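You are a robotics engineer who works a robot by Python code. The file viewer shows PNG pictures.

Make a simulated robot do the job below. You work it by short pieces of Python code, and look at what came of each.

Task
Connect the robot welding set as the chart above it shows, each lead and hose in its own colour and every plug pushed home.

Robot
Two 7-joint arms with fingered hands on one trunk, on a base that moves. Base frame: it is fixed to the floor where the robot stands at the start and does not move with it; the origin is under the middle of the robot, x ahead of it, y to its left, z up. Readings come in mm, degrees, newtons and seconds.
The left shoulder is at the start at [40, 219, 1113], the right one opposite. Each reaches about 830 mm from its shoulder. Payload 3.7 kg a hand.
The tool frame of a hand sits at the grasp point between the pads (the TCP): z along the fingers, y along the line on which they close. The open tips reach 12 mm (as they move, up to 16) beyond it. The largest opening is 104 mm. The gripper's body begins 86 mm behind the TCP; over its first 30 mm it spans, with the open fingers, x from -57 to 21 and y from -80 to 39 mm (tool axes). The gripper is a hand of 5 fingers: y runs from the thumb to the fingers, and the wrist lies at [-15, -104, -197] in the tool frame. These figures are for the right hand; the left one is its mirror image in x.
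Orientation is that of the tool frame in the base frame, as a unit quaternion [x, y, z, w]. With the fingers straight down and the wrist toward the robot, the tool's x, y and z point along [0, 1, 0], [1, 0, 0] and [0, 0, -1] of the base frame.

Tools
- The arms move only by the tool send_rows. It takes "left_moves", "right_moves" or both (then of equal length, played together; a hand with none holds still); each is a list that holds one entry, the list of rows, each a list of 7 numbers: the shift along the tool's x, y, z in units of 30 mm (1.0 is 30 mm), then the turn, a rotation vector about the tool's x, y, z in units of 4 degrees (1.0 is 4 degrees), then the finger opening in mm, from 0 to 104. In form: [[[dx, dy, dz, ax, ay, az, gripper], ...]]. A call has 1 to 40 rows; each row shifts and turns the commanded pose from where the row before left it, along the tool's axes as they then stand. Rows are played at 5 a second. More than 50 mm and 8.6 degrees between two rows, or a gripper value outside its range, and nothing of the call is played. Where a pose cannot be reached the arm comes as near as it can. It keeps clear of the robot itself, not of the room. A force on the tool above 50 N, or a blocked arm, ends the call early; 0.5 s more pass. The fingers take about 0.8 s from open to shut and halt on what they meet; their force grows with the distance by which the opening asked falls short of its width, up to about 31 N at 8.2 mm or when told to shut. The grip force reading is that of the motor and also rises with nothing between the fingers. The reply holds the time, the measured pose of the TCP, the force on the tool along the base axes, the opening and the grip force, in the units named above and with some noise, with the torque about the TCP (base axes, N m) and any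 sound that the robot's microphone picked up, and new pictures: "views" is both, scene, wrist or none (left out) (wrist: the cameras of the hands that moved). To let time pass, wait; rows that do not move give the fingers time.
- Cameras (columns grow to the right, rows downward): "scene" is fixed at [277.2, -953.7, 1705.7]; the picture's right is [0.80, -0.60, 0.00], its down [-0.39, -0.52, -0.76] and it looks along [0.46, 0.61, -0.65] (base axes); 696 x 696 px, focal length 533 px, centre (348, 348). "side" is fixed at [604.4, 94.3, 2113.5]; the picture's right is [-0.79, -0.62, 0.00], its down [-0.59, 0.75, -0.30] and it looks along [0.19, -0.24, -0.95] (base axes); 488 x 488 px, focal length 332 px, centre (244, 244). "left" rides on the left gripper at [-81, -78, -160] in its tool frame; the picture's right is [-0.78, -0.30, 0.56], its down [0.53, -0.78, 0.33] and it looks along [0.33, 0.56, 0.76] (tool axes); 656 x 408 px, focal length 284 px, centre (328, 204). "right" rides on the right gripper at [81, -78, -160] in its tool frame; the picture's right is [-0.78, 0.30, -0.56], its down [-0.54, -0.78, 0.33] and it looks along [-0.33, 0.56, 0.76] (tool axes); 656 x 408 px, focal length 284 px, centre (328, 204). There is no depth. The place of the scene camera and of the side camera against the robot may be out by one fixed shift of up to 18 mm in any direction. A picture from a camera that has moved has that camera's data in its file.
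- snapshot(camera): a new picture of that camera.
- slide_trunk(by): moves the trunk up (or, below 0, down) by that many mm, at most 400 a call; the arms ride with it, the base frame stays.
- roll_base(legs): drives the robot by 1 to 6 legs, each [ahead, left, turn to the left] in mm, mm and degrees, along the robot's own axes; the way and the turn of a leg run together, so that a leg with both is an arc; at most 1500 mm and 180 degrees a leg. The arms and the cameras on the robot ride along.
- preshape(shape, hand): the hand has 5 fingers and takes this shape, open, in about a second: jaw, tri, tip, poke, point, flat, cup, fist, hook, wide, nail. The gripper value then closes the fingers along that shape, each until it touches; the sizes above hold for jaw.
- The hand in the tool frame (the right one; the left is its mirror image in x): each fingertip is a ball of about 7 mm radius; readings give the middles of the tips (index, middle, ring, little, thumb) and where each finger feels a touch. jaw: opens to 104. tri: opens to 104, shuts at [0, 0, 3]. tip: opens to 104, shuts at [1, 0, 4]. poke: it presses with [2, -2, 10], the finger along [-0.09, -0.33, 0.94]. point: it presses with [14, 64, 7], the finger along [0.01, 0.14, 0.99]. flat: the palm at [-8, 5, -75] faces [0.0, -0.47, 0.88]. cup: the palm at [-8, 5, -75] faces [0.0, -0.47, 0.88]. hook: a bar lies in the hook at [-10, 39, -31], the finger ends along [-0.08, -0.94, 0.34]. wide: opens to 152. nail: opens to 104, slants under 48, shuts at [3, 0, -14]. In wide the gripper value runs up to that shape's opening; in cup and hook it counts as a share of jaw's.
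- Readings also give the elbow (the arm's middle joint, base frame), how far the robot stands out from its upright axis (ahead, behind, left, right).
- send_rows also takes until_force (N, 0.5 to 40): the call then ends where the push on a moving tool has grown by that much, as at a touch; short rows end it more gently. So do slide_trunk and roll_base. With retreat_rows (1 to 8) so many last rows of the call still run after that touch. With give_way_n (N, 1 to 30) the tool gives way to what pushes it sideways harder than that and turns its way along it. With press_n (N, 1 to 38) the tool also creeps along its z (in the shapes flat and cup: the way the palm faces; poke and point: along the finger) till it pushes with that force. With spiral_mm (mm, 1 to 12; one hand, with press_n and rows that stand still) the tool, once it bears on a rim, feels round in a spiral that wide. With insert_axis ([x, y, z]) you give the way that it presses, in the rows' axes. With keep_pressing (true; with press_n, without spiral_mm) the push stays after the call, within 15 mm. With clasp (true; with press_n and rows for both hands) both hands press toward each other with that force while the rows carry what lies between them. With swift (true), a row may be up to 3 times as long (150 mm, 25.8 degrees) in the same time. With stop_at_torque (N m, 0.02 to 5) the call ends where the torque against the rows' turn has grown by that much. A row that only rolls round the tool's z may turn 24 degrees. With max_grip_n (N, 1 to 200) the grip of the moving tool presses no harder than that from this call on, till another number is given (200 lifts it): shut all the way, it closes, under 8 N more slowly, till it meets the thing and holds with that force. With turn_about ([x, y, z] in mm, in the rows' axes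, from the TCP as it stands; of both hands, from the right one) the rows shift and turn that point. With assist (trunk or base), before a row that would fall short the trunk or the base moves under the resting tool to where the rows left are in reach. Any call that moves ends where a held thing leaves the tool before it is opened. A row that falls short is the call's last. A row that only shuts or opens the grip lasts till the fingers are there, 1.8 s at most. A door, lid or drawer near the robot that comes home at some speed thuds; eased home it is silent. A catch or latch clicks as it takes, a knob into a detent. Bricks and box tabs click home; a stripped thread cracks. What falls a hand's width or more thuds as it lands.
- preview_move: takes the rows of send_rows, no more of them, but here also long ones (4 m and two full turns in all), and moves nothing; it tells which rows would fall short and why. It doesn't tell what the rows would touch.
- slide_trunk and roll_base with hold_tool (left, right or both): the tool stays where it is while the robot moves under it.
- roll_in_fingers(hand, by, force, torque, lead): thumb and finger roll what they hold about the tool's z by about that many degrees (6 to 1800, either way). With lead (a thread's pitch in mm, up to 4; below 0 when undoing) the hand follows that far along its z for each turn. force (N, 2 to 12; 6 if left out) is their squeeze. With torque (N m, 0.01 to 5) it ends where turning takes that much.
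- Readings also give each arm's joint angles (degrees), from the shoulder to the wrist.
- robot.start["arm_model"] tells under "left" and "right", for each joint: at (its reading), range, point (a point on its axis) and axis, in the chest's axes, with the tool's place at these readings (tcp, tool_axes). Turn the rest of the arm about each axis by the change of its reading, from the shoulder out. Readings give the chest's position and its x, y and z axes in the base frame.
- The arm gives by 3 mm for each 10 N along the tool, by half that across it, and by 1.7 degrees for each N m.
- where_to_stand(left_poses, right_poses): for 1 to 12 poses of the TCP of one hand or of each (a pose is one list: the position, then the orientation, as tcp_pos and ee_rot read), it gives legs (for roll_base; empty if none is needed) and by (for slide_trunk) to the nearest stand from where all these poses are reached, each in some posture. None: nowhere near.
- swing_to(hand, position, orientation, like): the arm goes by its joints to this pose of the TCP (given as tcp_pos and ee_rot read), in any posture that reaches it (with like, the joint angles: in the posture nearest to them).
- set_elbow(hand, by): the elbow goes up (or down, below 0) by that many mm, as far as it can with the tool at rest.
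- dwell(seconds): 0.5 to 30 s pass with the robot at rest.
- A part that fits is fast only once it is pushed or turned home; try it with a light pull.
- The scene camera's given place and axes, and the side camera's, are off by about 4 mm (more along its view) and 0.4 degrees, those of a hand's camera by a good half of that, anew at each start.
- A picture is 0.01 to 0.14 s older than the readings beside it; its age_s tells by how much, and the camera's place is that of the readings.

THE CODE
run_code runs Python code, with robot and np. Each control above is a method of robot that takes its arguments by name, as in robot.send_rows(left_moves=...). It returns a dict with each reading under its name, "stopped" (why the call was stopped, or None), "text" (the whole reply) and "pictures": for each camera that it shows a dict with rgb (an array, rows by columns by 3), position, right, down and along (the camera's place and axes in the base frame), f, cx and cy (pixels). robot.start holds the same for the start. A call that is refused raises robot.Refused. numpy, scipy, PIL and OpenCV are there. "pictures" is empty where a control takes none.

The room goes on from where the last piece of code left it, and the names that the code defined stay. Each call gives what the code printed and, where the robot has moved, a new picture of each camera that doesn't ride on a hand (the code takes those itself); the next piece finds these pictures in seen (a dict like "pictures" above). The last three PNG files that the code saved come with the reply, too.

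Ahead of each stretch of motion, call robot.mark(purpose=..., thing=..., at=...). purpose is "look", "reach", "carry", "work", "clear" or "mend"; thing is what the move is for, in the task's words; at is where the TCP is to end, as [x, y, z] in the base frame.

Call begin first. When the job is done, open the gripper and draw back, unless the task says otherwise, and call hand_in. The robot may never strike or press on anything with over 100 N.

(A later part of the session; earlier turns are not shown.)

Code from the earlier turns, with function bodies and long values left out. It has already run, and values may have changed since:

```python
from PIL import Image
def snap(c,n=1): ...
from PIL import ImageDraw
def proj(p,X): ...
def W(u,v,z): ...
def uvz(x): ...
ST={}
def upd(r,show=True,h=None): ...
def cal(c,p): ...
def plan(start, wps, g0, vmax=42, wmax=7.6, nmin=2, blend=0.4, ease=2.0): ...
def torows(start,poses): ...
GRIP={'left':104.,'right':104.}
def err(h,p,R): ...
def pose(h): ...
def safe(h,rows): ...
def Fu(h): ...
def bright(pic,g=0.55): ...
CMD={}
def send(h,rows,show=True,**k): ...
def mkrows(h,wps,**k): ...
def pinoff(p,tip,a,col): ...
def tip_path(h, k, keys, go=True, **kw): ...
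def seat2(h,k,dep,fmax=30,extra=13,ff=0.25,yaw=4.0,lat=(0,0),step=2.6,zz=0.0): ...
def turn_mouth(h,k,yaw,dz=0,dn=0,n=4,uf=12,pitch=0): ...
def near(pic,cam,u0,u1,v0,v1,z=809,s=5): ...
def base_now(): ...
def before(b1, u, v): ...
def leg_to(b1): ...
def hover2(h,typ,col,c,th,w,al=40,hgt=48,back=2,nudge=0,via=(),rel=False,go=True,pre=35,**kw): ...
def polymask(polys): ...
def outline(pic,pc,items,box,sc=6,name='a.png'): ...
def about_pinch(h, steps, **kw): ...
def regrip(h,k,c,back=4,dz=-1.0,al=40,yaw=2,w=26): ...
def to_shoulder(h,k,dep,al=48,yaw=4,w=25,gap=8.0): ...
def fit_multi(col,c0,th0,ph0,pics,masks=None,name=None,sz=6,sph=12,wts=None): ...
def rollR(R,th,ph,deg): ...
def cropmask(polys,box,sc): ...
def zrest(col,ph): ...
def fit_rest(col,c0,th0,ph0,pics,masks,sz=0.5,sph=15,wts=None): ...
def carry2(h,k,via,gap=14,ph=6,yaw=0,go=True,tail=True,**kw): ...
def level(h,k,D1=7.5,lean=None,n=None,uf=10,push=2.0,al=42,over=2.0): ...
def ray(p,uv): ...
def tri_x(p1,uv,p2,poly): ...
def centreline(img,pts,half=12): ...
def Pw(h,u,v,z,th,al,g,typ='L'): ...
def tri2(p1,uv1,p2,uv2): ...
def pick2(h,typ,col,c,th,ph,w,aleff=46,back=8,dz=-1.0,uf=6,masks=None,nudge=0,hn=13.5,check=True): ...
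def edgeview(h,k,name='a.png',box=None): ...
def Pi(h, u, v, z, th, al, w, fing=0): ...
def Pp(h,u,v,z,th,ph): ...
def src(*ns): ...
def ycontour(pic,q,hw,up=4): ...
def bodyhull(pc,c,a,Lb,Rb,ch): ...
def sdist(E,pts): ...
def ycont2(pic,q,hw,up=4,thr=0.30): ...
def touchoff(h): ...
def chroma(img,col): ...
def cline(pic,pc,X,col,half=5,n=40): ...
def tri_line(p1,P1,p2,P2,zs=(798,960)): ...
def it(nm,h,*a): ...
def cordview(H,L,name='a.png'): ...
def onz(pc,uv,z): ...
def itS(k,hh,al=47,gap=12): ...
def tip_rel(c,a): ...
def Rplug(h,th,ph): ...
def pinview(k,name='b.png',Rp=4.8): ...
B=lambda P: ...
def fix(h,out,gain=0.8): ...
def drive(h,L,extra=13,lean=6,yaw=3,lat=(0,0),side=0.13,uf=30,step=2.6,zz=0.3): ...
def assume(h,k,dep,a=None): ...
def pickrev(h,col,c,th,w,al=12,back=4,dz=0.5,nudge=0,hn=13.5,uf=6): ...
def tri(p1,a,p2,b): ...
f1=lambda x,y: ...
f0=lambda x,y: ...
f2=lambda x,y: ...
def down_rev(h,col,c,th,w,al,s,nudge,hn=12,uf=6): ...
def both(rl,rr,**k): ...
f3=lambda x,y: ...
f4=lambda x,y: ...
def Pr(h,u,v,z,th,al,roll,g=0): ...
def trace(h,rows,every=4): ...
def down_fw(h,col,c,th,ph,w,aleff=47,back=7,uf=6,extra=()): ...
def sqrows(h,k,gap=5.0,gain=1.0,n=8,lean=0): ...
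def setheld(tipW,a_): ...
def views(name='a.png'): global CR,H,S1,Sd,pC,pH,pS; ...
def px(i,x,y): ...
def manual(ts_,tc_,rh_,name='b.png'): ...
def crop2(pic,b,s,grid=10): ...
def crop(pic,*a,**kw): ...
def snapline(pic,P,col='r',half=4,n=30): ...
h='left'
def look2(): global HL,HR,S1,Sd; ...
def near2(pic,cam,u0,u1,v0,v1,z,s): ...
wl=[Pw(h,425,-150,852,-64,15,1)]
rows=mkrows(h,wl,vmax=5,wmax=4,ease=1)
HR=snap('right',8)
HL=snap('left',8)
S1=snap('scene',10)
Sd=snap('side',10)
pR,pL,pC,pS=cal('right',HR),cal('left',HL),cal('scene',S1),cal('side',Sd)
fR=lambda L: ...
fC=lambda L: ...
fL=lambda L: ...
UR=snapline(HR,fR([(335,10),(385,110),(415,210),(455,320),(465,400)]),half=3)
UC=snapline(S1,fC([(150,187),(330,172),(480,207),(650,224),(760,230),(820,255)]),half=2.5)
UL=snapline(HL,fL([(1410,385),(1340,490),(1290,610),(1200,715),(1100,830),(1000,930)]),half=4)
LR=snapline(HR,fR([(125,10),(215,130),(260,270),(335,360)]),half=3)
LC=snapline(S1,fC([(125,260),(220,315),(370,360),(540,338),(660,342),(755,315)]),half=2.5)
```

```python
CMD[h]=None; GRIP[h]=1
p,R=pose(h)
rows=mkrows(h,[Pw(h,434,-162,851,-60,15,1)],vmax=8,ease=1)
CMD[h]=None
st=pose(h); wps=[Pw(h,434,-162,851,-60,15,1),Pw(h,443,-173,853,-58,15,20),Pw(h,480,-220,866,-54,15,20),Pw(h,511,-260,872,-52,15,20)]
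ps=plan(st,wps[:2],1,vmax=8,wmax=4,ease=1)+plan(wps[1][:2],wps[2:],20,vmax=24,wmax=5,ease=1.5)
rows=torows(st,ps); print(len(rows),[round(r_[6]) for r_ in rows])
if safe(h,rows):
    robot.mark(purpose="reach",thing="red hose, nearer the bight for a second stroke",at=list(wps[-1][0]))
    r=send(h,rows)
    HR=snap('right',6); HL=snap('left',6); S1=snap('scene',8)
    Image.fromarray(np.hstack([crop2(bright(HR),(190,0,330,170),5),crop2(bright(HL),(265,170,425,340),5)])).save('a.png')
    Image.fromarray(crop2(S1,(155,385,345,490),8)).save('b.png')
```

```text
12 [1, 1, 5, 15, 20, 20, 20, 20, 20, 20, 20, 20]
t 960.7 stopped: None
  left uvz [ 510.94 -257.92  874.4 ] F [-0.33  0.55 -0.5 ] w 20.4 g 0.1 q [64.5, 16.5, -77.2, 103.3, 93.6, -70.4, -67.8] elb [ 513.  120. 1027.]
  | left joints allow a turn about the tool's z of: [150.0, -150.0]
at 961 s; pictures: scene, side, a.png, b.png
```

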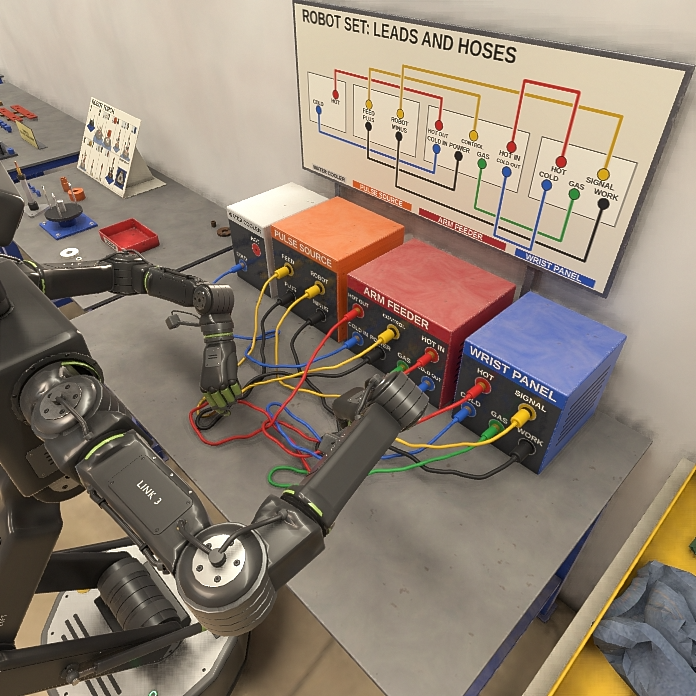

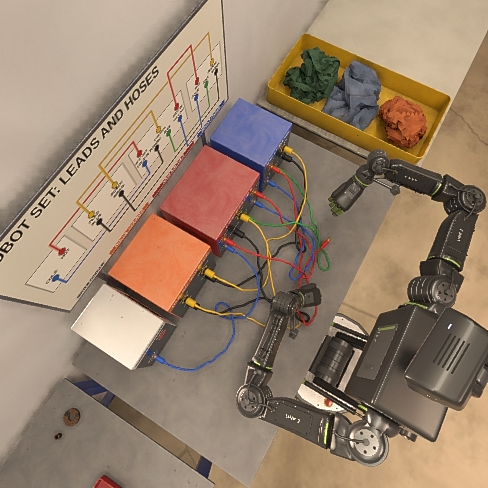

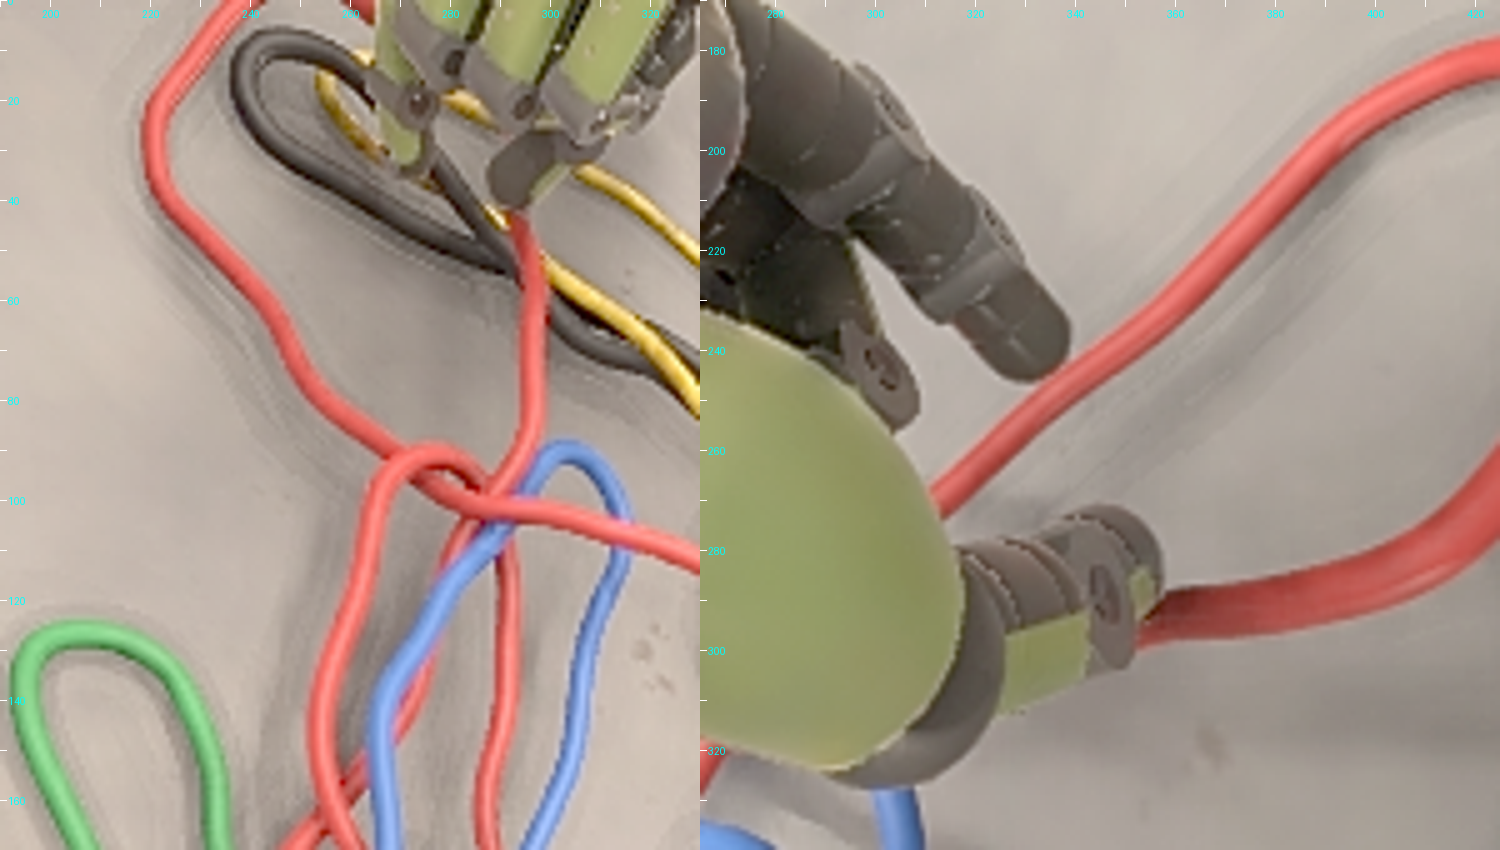

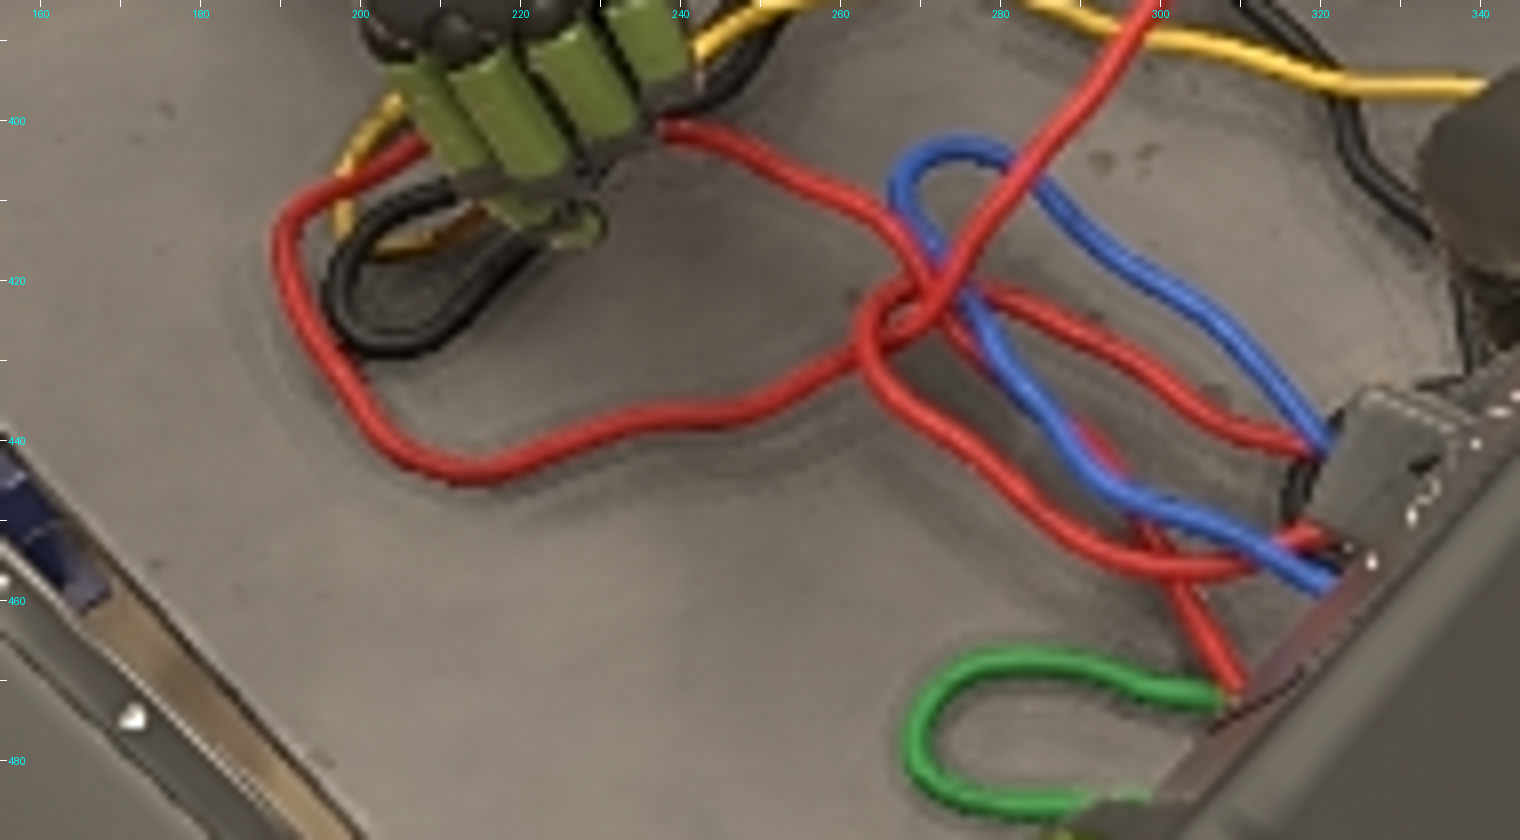

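```python
Sd=snap('side',12)
pR,pL,pC,pS=cal('right',HR),cal('left',HL),cal('scene',S1),cal('side',Sd)
fR=lambda L:[(190+x/5,0+y/5) for x,y in L]; fC=lambda L:[(155+x/8,385+y/8) for x,y in L]; fL=lambda L:[(265+(x-700)/5,170+y/5) for x,y in L]
UR=snapline(HR,fR([(522,225),(535,290),(532,360),(530,430),(512,470)]),half=3)
UC=snapline(S1,fC([(670,130),(730,140),(800,178),(870,208),(905,245)]),half=2.5)
np.set_printoptions(precision=1,suppress=True)
L_=tri_line(pC,UC[::3],pR,UR); print(L_)
im=Image.fromarray(near2(Sd,'side',440,660,-440,-160,850,4)); d_=ImageDraw.Draw(im)
for x_ in L_:
    X=onz(pS,proj(pS,W(*x_[:3])),850); q=((-160-X[1])*4,(660-X[0])*4); d_.ellipse([q[0]-2,q[1]-2,q[0]+2,q[1]+2],fill='white')
im.save('a.png')
im=Image.fromarray(HL['rgb']).resize((1312,816),Image.BICUBIC); d_=ImageDraw.Draw(im)
for x_ in L_: q=proj(pL,W(*x_[:3]))*2; d_.ellipse([q[0]-2,q[1]-2,q[0]+2,q[1]+2],fill='white')
im.save('b.png')
np.set_printoptions(precision=2,suppress=True)
```

```text
[[ 534.8 -256.8  867.8    0. ]
 [ 534.  -272.6  877.8    0. ]
 [ 535.7 -282.7  882.4    0. ]
 [ 557.  -256.6  843.2    0. ]
 [ 526.6 -321.7  909.7    0. ]
 [ 520.4 -343.2  925.7    0. ]
 [ 517.5 -359.5  936.5    0. ]
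 [ 566.6 -288.7  841.3    0. ]
 [ 561.  -308.5  855.6    0. ]
 [ 559.6 -319.3  858.3    0. ]]
at 961 s; pictures: a.png, b.png
```

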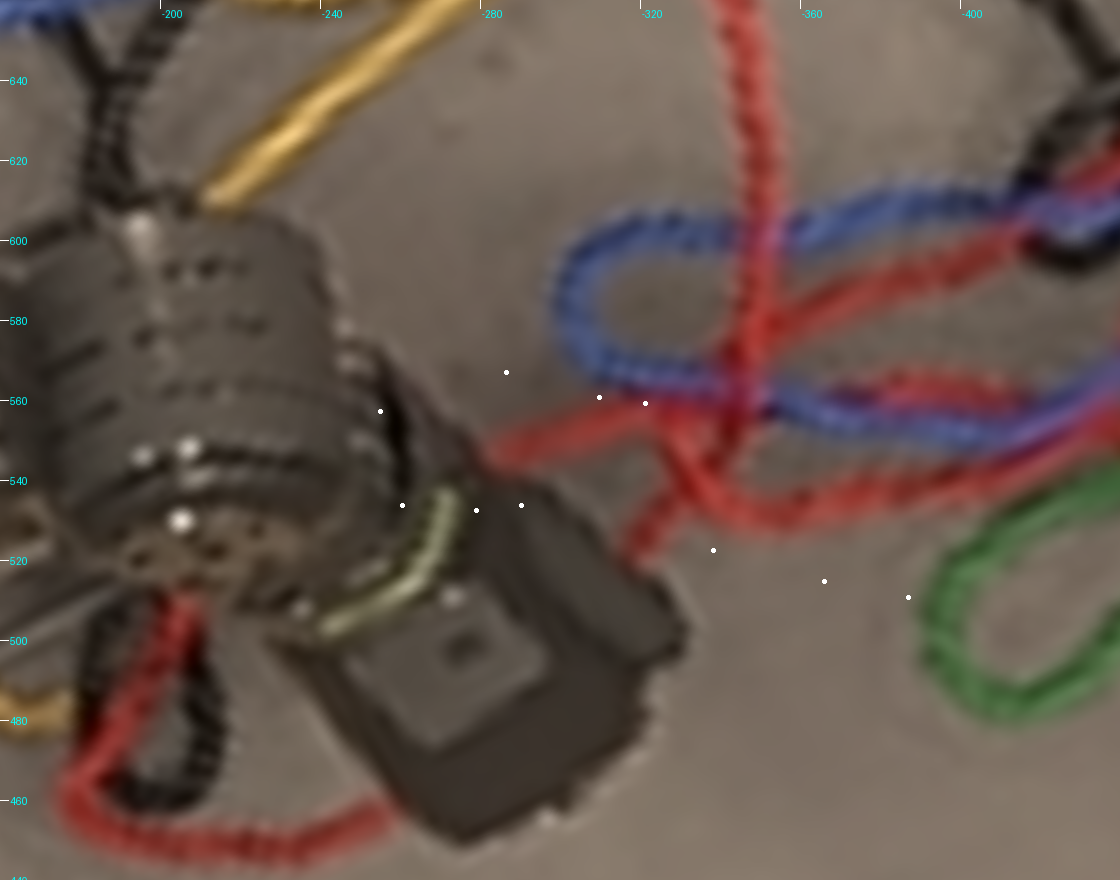

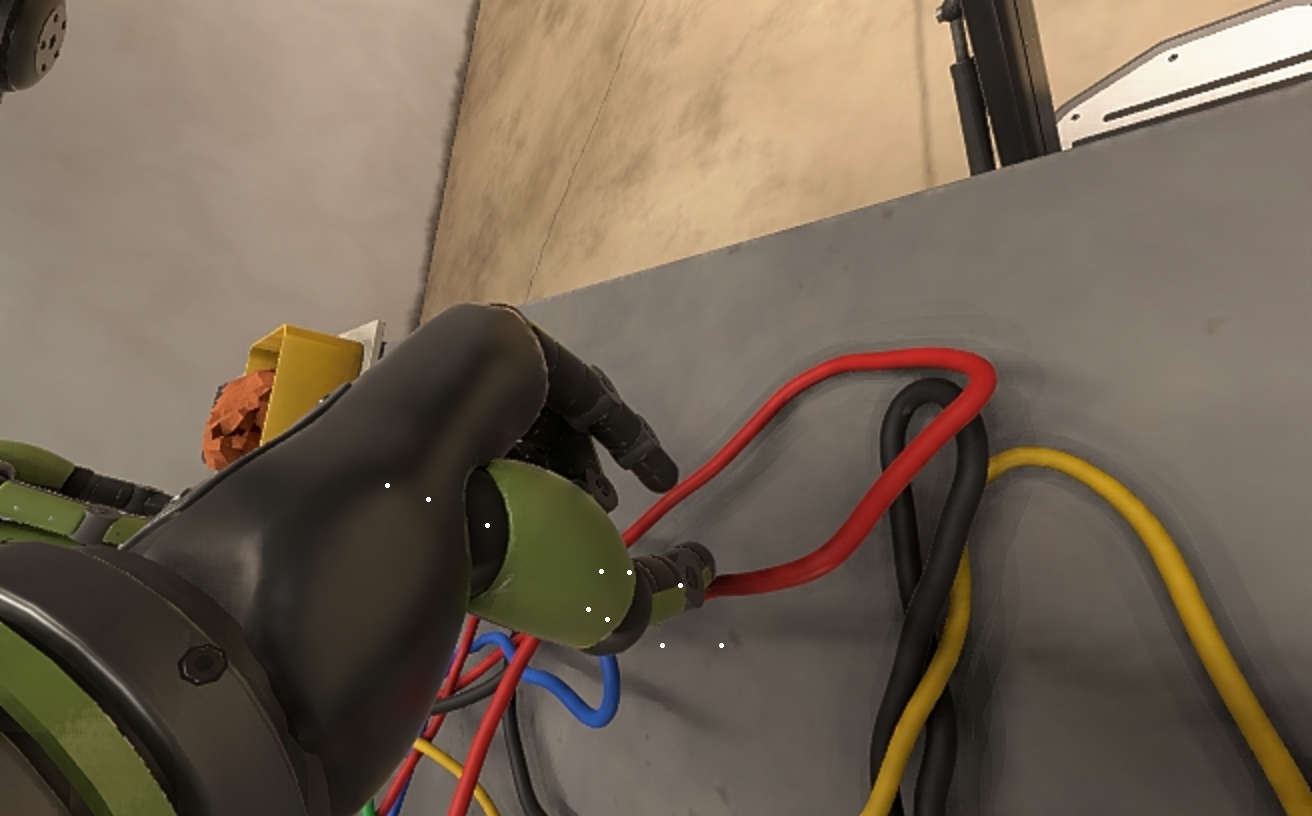

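```python
PS=np.array([proj(pS,W(u,v,850)) for u,v in [(546,-283),(549,-290),(552,-298),(555,-307),(558,-315)]])
np.set_printoptions(precision=1,suppress=True)
print(tri_line(pS,PS,pR,UR)); print(tri_line(pS,PS,pC,UC))
ULf=snapline(HL,[(x/2,y/2) for x,y in [(715,587),(780,578),(830,555),(870,505),(920,455),(965,405)]],half=7)
PS2=np.array([proj(pS,W(u,v,850)) for u,v in [(510,-207),(495,-201),(480,-191),(468,-183)]])
print(tri_line(pS,PS2,pL,ULf))
np.set_printoptions(precision=2,suppress=True)
p,R=pose(h); print([uvz(p+R@np.array(ST['left_fingertips'][i])) for i in (0,4)])
```

```text
[[ 546.8 -279.   866.7    0. ]
 [ 549.6 -286.4  864.5    0. ]
 [ 552.5 -294.5  863.7    0. ]
 [ 555.5 -303.4  863.7    0. ]
 [ 558.4 -311.8  862.1    0. ]]
[[ 546.7 -279.1  866.2    0. ]
 [ 549.6 -286.7  863.4    0. ]
 [ 552.5 -294.9  862.4    0. ]
 [ 555.5 -303.8  862.4    0. ]
 [ 558.4 -312.1  861.     0. ]]
[[ 509.9 -207.   849.4    0.1]
 [ 493.7 -203.2  836.9    0.1]
 [ 478.1 -193.8  832.1    0.1]
 [ 464.9 -187.2  822.9    0. ]]
[array([ 497.82, -268.02,  871.96]), array([ 525.2 , -248.02,  872.74])]
at 961 s; pictures: none, as the robot has not moved
```

```python
CMD[h]=None
wl=[Pw(h,519,-263,886,-57,15,20),Pw(h,542,-274,886,-65,15,20),Pw(h,544.3,-275,864.5,-66,15,19)]
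rows=mkrows(h,wl,vmax=9,wmax=5,ease=1,blend=0.4); print(len(rows))
if safe(h,rows):
    r=send(h,rows,until_force=4); err(h,wl[-1][0],wl[-1][1])
    p,R=pose(h); print([uvz(p+R@np.array(ST['left_fingertips'][i])) for i in (0,4)])
    HR=snap('right',4); HL=snap('left',4)
    Image.fromarray(np.hstack([crop2(bright(HR),(230,0,370,140),5),crop2(bright(HL),(265,185,405,325),5)])).save('a.png')
```

```text
9
t 963.6 stopped: None
  left uvz [ 542.3  -275.94  866.  ] F [0.53 0.23 0.1 ] w 20.4 g 0.0 q [66.6, 8.7, -77.4, 86.9, 101.1, -78.6, -88.2] elb [ 523.   78. 1036.]
  | left joints allow a turn about the tool's z of: [120.0, -170.0]
  err uvz [-1.12  0.17 -1.25] rot [ 0.09 -0.42  0.14]
[array([ 527.55, -281.45,  862.51]), array([ 558.82, -268.35,  863.5 ])]
at 964 s; pictures: scene, side, a.png
```

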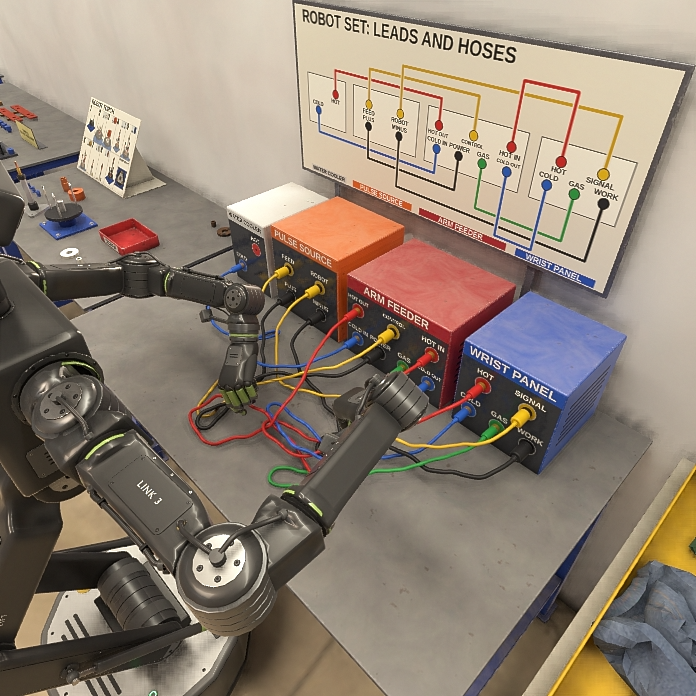

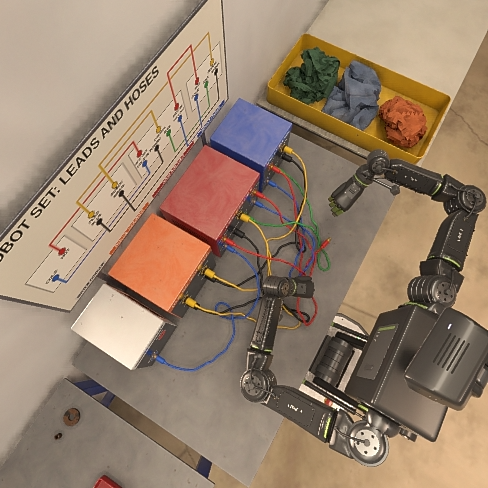

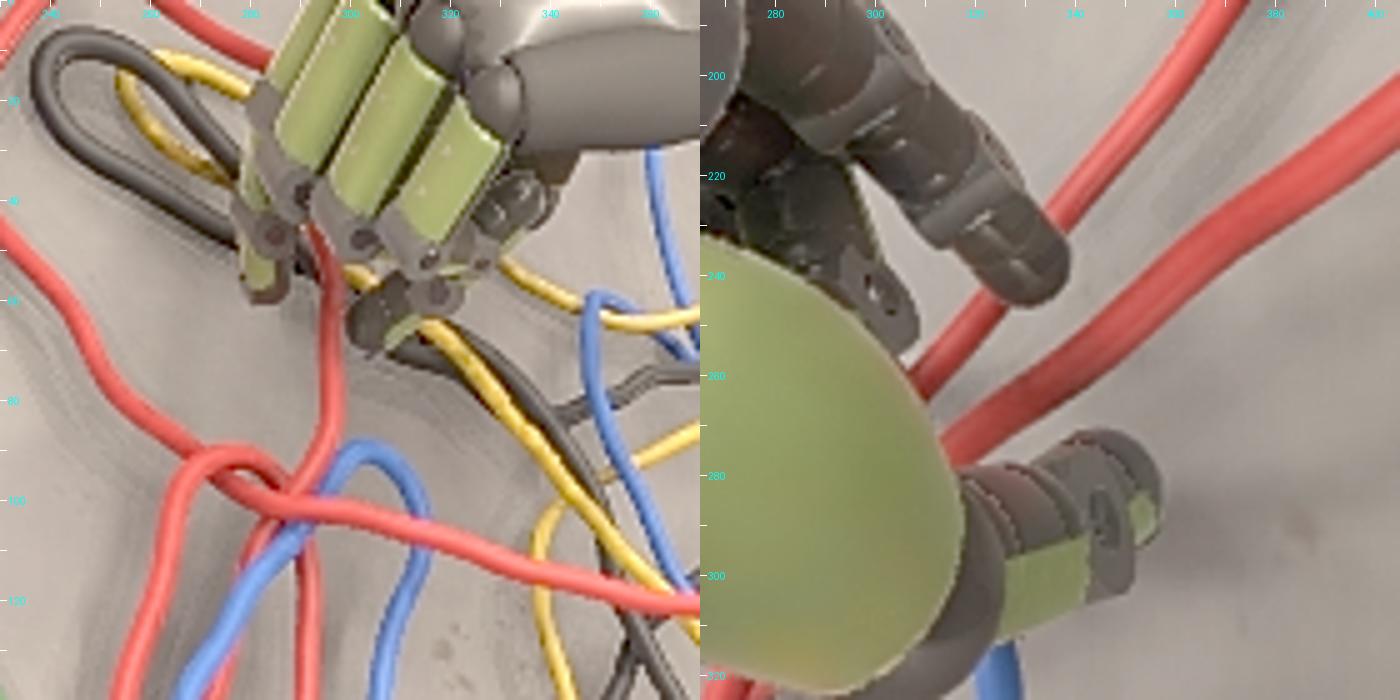

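```python
r=send(h,[[0,0,0,0,0,0,1.0]]*2,show=False); print(r['left_gripper_width'],r['left_grasp_force'])
CMD[h]=None
wl=[Pw(h,512,-125,866,-75,15,1)]
rows=mkrows(h,wl,vmax=6,wmax=4,ease=1); print(len(rows)); trace(h,rows,14)
def look3():
    global HR,HL,Sd,S1
    HR=snap('right',1); HR=snap('right',4); S1=snap('scene',6); Sd=snap('side',6)
    Image.fromarray(crop2(bright(HR),(200,0,360,210),5)).save('a.png'); Image.fromarray(crop2(S1,(155,365,345,490),7)).save('b.png')
if r['left_grasp_force']>25 and safe(h,rows):
    robot.mark(purpose="work",thing="draw the red hose's free end out of the other hose's bight",at=list(wl[-1][0]))
    r=send(h,rows,until_force=9); look3()
```

```text
0.0 31.1
27
    13 [ 526. -197.  868.] [ 65.  21. -76.  98. 104. -82. -93.] e0 [ 507.  145. 1034.]
    26 [ 511. -125.  869.] [  64.   33.  -75.  106.  107.  -86. -100.] e0 [ 482.  204. 1039.]
t 972.0 stopped: None
  left uvz [ 511.74 -125.36  868.3 ] F [ 0.41 -3.08 -0.4 ] w 0.0 g 30.2 q [63.5, 32.9, -74.1, 106.2, 107.6, -86.7, -99.4] elb [ 478.  205. 1038.]
  | left joints allow a turn about the tool's z of: [180.0, -130.0]
at 972 s; pictures: scene, side, a.png, b.png
```

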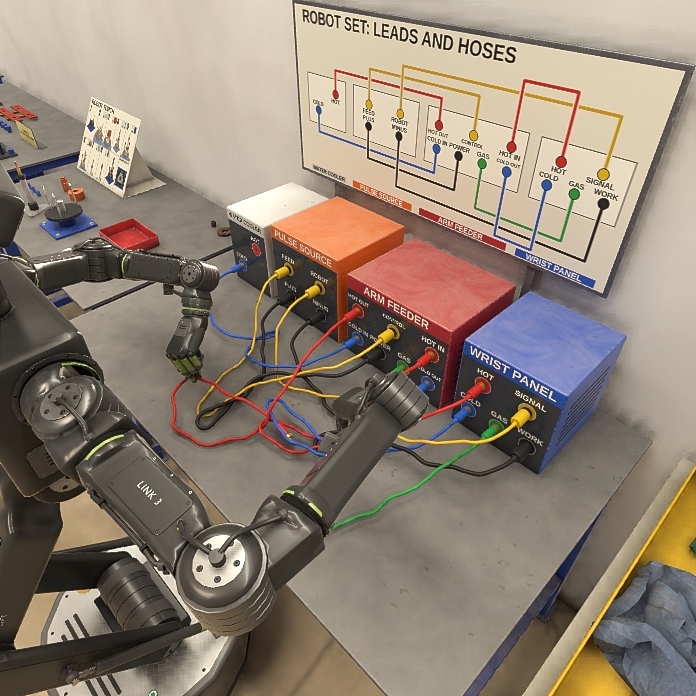

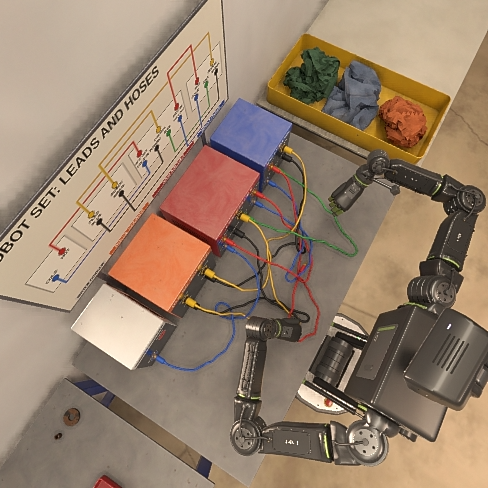

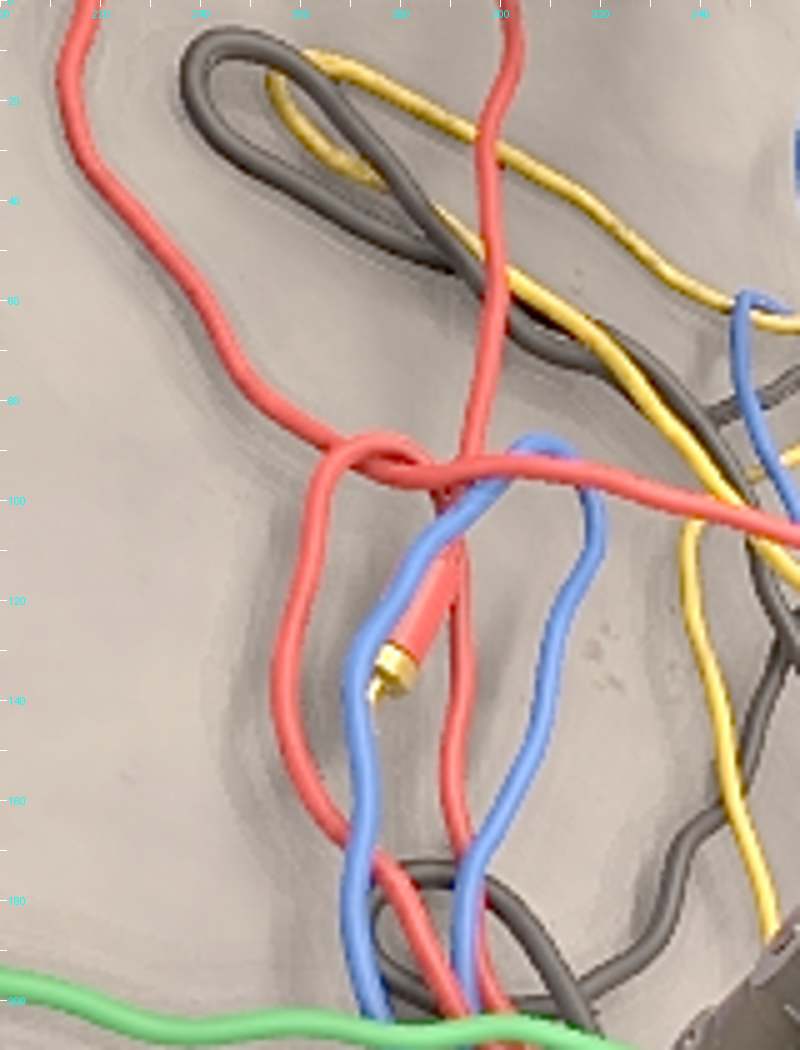

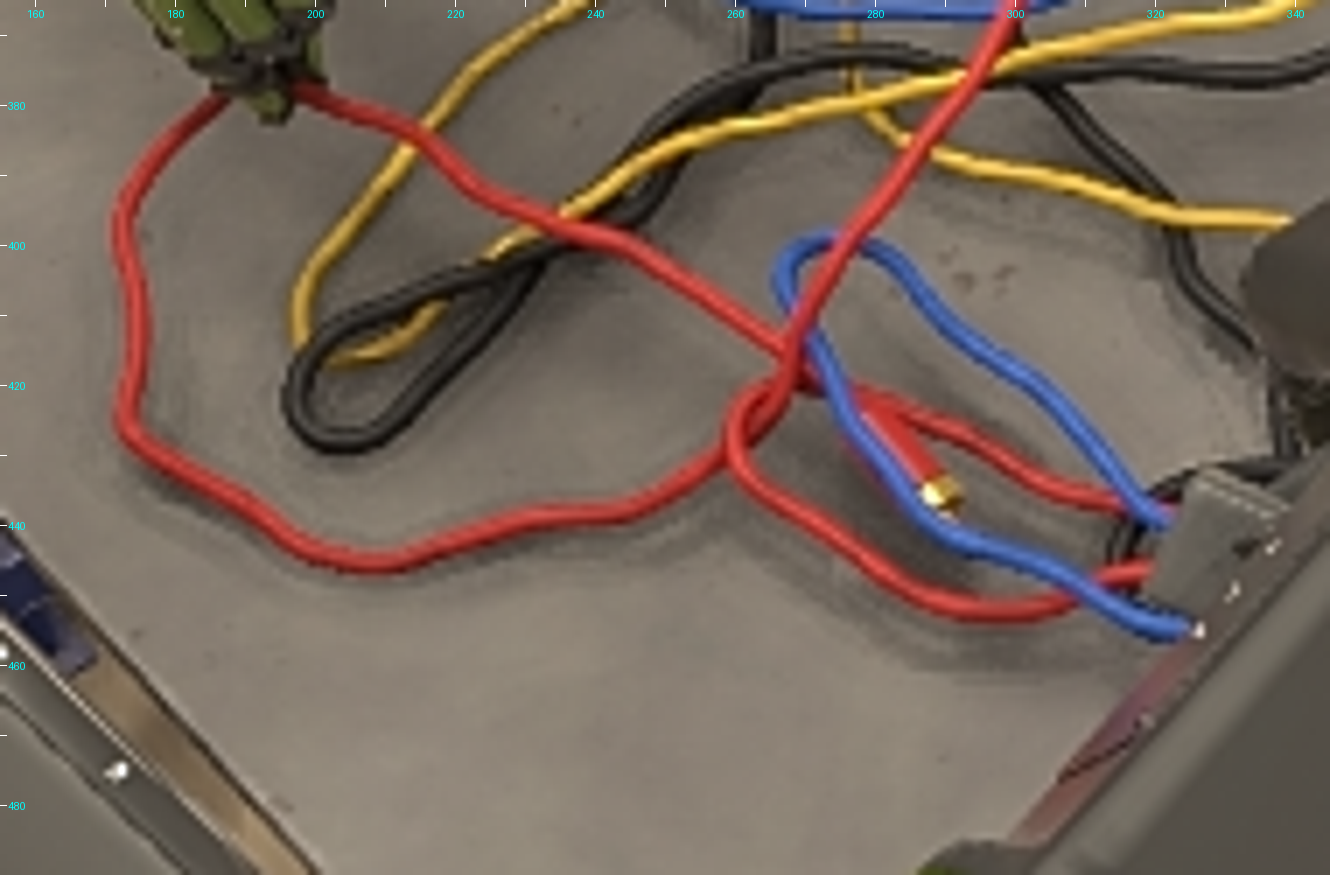

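```python
wl=[Pw(h,497,-40,872,-78,15,1)]
CMD[h]=None
rows=mkrows(h,wl,vmax=4.5,wmax=4,ease=1); print(len(rows))
if safe(h,rows):
    robot.mark(purpose="work",thing="draw the red hose's free end out of the other hose's bight",at=list(wl[-1][0]))
    r=send(h,rows,until_force=7); look3()
```

```text
21
t 976.5 stopped: None
  left uvz [495.63 -39.22 874.2 ] F [ 0.71 -2.31 -0.5 ] w 0.0 g 30.8 q [62.3, 47.0, -72.2, 112.8, 111.2, -91.3, -109.0] elb [ 436.  269. 1053.]
  | left joints allow a turn about the tool's z of: [130.0, -100.0]
at 977 s; pictures: scene, side, a.png, b.png
```

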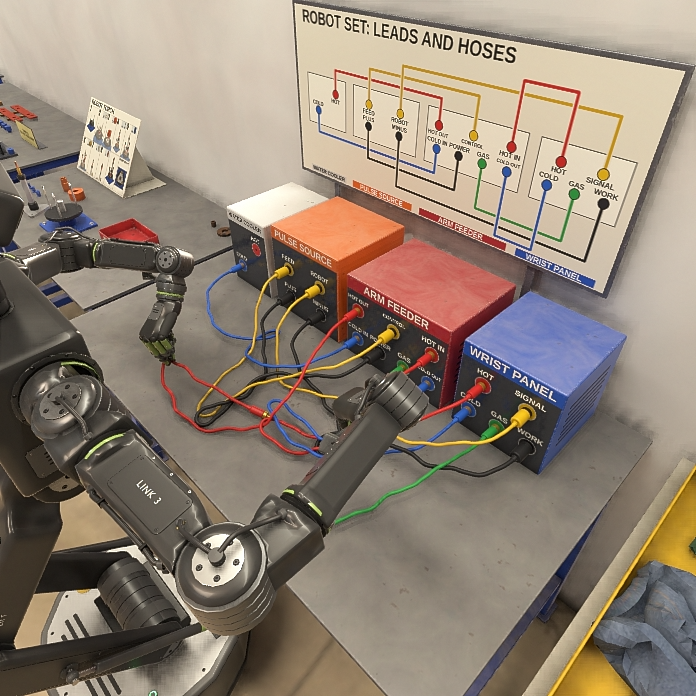

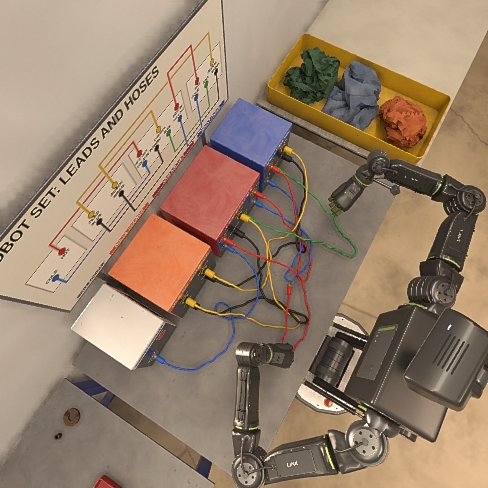

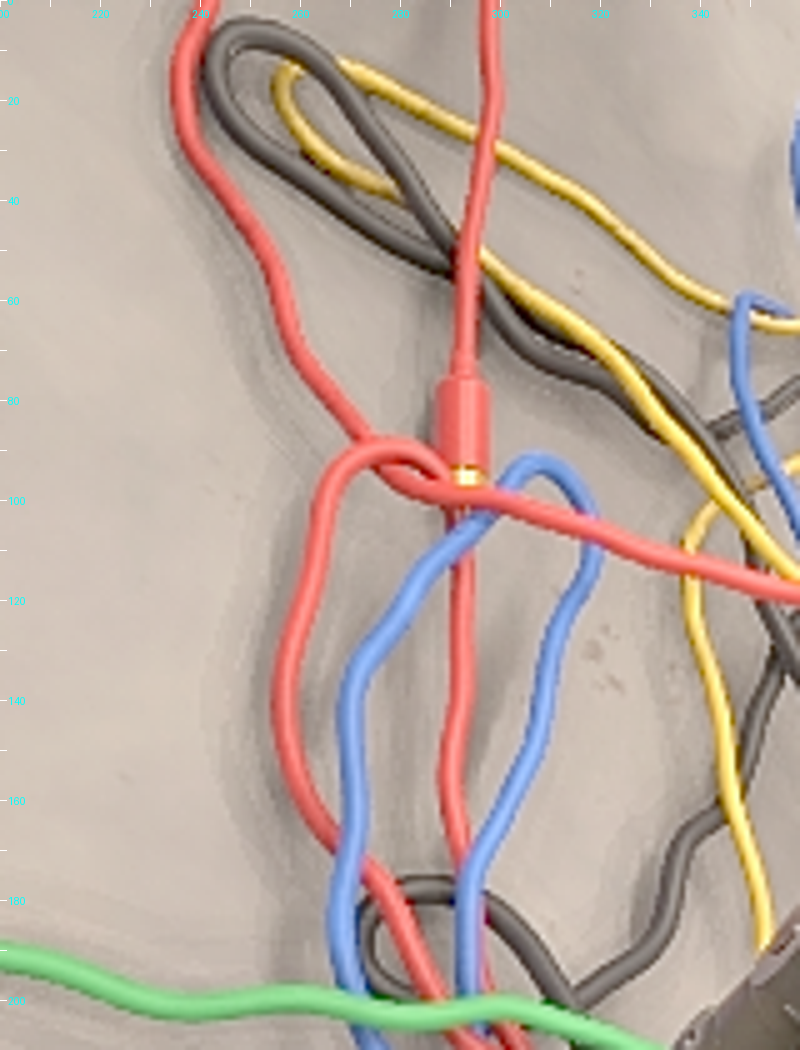

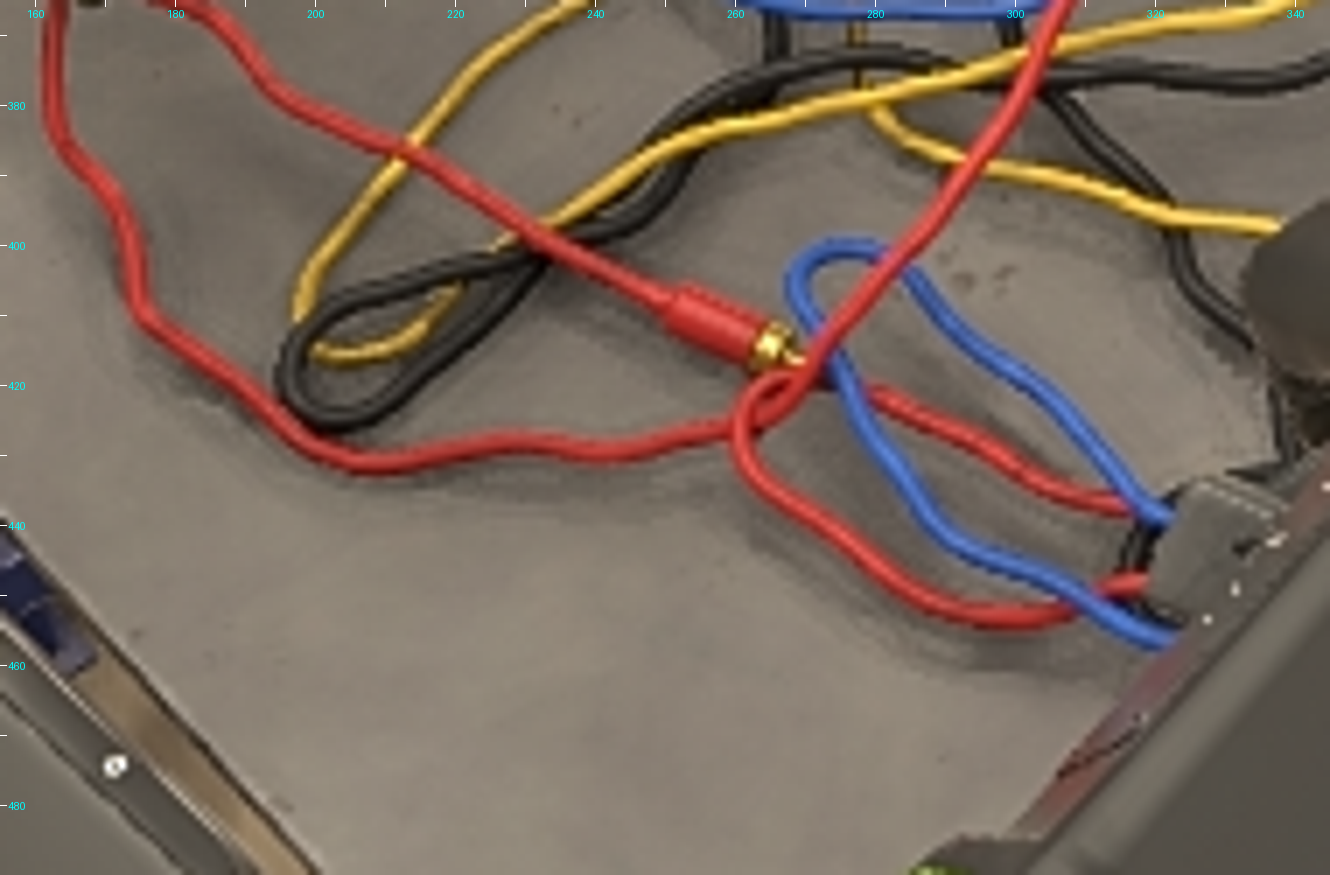

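```python
wl=[Pw(h,487,-14,862,-78,15,1),Pw(h,484,-13,835,-78,15,1)]
CMD[h]=None
rows=mkrows(h,wl,vmax=5,wmax=4,ease=1); print(len(rows))
if safe(h,rows):
    robot.mark(purpose="carry",thing="lay the red hose's freed plug on the bench",at=list(wl[-1][0]))
    r=send(h,rows,until_force=6); look3()
```

```text
13
t 979.4 stopped: None
  left uvz [481.77 -13.56 838.2 ] F [-0.27 -2.08 -0.8 ] w 0.0 g 31.5 q [57.0, 51.7, -73.3, 113.6, 107.5, -89.1, -114.7] elb [ 411.  285. 1047.]
  | left joints allow a turn about the tool's z of: [130.0, -100.0]
at 979 s; pictures: scene, side, a.png, b.png
```

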